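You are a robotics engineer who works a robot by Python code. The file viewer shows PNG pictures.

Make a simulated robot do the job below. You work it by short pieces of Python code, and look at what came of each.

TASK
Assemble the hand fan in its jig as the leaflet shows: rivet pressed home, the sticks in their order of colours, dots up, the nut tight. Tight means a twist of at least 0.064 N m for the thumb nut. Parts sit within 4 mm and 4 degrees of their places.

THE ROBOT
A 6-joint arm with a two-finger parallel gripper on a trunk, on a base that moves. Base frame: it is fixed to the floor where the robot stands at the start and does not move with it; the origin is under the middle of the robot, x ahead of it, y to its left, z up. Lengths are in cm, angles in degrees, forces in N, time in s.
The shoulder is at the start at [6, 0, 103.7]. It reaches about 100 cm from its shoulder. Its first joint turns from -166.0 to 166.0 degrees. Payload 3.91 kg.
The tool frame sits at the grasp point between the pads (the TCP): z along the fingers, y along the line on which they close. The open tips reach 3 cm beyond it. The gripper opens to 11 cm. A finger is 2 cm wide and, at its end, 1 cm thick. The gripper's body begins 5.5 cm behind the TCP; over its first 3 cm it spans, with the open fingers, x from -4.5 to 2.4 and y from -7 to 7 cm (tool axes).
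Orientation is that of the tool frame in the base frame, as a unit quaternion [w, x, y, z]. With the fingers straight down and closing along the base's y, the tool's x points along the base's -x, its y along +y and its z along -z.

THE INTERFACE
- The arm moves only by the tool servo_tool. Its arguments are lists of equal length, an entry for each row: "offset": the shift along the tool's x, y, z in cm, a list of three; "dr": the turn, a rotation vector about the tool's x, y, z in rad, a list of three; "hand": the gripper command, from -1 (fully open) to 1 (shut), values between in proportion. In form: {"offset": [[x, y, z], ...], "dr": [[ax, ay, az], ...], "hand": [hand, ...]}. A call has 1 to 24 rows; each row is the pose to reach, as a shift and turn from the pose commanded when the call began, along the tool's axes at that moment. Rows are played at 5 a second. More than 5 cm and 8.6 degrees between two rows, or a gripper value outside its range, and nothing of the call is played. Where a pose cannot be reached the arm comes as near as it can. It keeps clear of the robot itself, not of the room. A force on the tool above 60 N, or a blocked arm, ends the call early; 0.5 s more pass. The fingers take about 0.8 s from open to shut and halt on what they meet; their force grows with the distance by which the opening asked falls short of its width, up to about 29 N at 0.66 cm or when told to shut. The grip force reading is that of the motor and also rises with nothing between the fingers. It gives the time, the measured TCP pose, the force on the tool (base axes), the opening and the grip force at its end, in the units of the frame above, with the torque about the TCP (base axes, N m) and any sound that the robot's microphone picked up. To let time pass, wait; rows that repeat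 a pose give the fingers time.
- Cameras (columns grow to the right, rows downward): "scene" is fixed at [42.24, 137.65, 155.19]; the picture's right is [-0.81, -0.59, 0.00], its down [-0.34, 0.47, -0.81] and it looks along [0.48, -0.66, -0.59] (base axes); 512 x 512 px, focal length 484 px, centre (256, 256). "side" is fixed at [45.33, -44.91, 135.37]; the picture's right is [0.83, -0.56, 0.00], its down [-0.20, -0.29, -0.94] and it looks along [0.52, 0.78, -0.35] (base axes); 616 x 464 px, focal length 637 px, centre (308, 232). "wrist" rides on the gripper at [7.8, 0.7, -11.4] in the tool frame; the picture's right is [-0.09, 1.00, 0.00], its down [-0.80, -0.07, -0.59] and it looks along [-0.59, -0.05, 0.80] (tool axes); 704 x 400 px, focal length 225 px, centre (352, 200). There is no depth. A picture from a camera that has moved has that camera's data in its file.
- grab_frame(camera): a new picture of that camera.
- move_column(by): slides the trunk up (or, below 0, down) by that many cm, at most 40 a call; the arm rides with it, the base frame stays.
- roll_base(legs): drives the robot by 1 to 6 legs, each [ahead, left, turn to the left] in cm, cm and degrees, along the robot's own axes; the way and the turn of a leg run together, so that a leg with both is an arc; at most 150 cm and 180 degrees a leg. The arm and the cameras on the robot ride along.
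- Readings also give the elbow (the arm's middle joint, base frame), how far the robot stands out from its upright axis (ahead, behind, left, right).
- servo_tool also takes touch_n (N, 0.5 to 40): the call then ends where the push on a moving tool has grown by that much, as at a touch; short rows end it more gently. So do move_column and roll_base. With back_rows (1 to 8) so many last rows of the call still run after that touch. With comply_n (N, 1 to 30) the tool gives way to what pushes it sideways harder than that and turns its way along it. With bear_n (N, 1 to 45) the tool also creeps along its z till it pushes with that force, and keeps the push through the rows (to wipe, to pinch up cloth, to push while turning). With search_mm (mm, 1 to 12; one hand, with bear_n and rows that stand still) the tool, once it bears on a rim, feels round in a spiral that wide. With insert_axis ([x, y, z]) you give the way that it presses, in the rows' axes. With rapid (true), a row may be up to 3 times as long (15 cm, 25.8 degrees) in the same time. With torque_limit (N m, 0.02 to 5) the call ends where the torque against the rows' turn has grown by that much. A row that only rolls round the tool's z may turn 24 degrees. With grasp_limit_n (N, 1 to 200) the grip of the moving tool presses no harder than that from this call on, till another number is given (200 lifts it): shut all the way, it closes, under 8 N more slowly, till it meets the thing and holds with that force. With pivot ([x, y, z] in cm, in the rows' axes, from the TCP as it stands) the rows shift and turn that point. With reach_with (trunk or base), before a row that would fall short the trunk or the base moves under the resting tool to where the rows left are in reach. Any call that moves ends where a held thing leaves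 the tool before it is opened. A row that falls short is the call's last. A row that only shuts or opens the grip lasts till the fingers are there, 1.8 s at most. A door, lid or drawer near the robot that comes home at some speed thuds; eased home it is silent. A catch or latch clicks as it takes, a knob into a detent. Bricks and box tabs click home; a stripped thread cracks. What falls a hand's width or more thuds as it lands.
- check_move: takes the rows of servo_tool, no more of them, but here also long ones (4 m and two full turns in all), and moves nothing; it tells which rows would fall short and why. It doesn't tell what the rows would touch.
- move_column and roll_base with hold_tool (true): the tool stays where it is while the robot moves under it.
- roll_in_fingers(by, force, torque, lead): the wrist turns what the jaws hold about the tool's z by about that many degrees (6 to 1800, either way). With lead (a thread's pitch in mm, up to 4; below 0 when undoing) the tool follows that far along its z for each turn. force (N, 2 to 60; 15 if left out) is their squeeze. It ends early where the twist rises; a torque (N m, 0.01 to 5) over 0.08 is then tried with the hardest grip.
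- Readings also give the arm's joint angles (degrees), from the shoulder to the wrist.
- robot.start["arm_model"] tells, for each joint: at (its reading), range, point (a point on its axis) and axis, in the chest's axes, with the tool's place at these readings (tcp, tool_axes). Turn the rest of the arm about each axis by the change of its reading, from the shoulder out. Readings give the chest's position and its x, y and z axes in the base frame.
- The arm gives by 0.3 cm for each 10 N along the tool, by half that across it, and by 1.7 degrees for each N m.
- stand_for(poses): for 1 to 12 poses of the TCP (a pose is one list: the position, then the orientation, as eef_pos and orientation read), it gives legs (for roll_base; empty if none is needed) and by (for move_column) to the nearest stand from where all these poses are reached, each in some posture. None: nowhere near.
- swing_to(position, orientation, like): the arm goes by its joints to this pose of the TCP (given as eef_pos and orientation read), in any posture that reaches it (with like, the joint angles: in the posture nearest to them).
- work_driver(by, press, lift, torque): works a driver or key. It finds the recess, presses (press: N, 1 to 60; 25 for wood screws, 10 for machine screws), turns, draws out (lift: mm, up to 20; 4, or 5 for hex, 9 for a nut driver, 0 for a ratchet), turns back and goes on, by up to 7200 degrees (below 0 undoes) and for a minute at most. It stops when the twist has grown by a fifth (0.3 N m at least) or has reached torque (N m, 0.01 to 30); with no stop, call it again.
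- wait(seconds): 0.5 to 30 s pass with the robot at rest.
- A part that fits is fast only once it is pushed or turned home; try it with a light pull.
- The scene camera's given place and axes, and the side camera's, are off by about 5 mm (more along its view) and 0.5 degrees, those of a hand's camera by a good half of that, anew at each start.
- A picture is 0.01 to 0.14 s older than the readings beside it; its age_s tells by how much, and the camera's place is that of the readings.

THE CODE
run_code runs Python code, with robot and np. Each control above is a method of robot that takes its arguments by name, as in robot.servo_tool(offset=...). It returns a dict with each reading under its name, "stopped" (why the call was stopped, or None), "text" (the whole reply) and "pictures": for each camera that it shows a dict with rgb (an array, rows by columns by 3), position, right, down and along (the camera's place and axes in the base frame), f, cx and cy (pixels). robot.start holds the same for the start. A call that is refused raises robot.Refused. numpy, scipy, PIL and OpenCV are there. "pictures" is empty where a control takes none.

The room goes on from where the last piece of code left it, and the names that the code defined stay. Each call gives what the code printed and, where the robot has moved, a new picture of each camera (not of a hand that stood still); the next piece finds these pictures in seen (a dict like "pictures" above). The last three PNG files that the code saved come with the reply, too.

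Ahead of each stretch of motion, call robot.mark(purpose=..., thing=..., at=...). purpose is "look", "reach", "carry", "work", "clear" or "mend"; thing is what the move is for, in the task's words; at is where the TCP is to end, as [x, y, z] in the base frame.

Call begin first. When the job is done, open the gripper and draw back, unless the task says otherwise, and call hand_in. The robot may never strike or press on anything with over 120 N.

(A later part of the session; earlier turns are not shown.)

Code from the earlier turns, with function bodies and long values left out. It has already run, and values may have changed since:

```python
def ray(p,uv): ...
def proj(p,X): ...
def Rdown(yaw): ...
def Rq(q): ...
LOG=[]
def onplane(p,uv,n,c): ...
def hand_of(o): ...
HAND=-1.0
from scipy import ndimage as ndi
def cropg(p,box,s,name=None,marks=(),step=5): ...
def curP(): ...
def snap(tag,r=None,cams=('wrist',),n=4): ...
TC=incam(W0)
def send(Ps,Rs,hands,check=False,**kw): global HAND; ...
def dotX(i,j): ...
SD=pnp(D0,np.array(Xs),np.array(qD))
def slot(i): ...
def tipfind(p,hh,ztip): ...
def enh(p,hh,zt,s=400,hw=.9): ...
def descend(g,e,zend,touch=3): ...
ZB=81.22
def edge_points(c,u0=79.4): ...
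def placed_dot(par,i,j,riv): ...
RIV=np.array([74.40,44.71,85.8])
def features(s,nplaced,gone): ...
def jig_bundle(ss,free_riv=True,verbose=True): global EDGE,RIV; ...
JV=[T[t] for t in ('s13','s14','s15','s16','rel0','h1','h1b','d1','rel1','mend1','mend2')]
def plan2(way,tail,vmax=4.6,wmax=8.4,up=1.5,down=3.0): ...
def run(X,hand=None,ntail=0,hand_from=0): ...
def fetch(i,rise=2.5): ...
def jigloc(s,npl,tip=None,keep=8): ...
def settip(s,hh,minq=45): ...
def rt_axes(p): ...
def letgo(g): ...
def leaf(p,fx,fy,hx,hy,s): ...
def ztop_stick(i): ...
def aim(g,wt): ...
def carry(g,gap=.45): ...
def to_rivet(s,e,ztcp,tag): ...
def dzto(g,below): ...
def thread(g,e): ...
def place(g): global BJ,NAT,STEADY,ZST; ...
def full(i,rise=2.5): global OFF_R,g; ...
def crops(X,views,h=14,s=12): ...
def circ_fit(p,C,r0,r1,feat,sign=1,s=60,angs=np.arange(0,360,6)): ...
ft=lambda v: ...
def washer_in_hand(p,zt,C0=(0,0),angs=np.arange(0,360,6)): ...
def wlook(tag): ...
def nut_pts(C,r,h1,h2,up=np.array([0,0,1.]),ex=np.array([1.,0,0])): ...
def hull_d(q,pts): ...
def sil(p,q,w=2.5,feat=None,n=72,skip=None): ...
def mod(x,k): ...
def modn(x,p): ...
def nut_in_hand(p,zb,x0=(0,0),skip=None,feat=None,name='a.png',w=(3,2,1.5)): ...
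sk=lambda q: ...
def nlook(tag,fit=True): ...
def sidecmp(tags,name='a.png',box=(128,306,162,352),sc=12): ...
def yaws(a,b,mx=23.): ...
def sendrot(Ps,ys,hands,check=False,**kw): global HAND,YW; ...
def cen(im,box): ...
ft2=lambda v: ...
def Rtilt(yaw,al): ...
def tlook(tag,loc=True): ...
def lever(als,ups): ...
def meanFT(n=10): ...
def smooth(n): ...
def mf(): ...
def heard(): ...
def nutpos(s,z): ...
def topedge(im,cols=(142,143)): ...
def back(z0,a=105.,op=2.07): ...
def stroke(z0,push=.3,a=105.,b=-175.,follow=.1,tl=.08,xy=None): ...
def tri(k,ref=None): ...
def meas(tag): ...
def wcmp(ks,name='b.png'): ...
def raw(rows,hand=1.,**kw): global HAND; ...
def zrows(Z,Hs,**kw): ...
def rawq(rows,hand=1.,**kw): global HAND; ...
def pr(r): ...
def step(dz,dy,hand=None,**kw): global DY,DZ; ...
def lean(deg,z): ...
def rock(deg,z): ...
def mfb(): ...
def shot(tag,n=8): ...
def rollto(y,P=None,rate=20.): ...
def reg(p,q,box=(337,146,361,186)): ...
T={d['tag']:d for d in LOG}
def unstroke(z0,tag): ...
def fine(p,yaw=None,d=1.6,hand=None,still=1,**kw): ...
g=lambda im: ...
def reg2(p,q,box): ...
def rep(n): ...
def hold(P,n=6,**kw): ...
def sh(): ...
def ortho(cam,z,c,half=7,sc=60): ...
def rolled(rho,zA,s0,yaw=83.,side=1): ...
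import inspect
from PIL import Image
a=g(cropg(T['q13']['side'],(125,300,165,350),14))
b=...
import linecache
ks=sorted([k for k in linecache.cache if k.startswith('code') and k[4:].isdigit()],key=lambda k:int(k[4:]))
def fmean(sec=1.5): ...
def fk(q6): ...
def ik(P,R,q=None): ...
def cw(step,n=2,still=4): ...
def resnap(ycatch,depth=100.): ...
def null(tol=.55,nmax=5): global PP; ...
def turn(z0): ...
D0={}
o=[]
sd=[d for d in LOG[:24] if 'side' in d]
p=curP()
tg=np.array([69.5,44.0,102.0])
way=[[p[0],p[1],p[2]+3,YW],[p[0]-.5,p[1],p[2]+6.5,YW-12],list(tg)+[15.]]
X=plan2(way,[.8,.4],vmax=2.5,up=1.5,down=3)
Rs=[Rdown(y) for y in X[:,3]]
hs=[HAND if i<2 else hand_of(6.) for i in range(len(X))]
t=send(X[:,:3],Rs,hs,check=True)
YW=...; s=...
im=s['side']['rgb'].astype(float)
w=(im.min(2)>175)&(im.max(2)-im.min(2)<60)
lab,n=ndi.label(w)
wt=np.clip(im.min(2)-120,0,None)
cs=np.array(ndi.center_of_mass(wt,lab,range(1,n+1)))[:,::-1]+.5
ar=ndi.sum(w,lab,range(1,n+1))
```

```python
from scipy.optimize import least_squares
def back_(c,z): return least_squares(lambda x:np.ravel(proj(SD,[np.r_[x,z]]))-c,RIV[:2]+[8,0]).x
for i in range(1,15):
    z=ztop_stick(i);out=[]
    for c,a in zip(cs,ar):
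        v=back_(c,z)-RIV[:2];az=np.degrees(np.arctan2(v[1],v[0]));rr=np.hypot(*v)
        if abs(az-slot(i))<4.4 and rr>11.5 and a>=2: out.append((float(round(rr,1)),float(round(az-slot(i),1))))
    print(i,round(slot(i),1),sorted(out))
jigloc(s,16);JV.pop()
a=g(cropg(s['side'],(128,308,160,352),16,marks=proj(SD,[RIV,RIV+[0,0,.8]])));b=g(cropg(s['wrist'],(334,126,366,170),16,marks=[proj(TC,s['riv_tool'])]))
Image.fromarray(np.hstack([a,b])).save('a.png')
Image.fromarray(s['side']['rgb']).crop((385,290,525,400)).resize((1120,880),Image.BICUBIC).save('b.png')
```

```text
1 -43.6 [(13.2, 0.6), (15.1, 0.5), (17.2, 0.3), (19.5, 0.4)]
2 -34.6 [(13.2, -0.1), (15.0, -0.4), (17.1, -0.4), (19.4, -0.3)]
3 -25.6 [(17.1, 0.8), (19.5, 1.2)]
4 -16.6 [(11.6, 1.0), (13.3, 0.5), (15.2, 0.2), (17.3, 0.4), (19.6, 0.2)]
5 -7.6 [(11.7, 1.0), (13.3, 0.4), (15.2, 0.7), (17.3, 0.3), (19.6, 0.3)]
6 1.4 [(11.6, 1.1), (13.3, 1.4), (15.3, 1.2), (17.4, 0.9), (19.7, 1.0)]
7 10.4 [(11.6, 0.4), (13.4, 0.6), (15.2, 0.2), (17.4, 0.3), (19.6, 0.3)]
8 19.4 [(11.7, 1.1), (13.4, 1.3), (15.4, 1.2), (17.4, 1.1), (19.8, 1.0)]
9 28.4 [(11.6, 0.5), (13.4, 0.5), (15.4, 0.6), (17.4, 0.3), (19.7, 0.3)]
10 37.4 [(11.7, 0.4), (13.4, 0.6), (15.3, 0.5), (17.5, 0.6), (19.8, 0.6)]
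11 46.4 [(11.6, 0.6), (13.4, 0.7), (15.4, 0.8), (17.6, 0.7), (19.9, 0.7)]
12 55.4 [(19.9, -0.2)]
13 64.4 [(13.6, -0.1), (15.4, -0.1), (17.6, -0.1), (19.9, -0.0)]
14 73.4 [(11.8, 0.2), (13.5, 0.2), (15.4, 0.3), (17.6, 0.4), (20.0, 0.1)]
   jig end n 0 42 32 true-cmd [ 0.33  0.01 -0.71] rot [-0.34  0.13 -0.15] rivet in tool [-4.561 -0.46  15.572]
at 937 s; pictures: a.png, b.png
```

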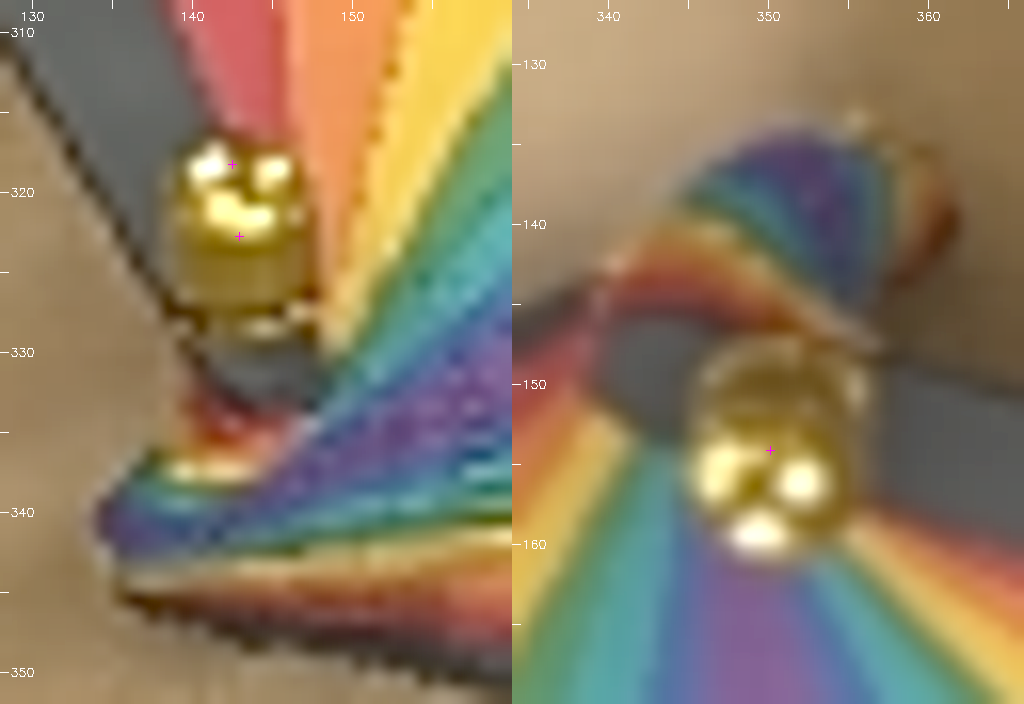

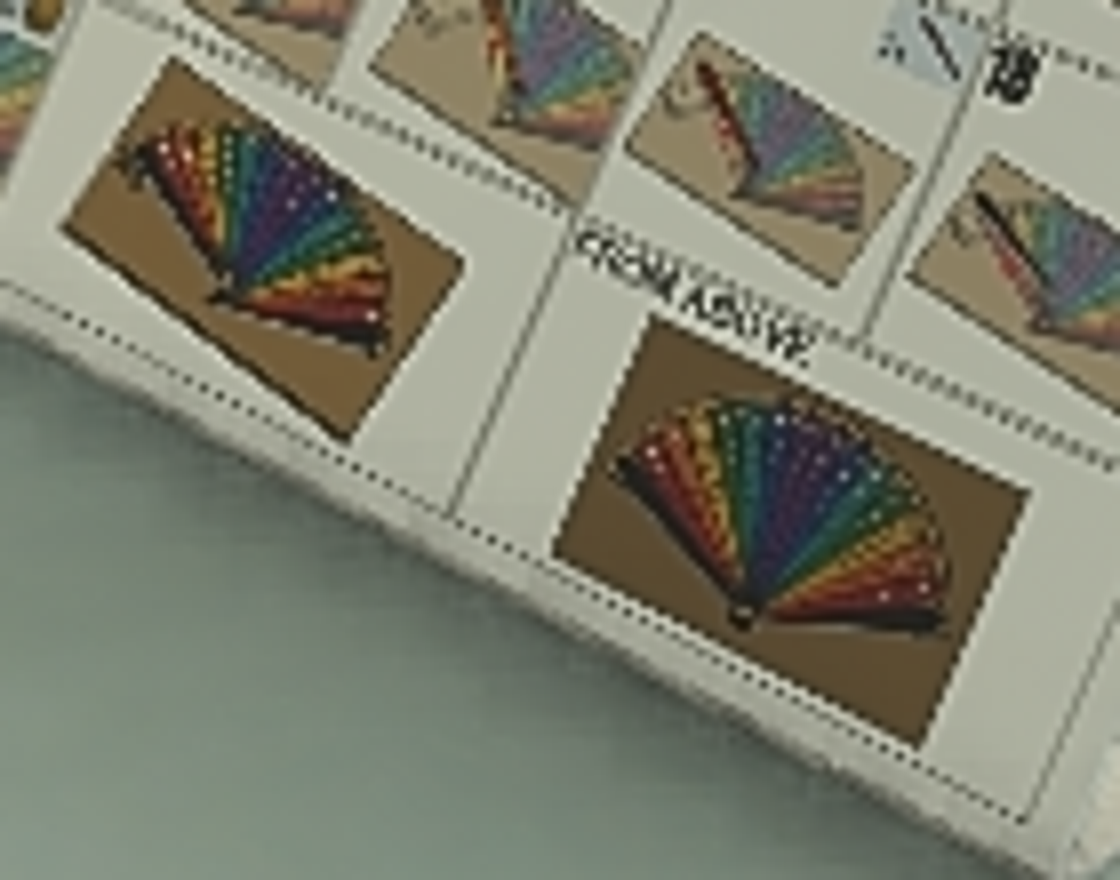

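Request:
hand_in()

```text
Handed in.
```

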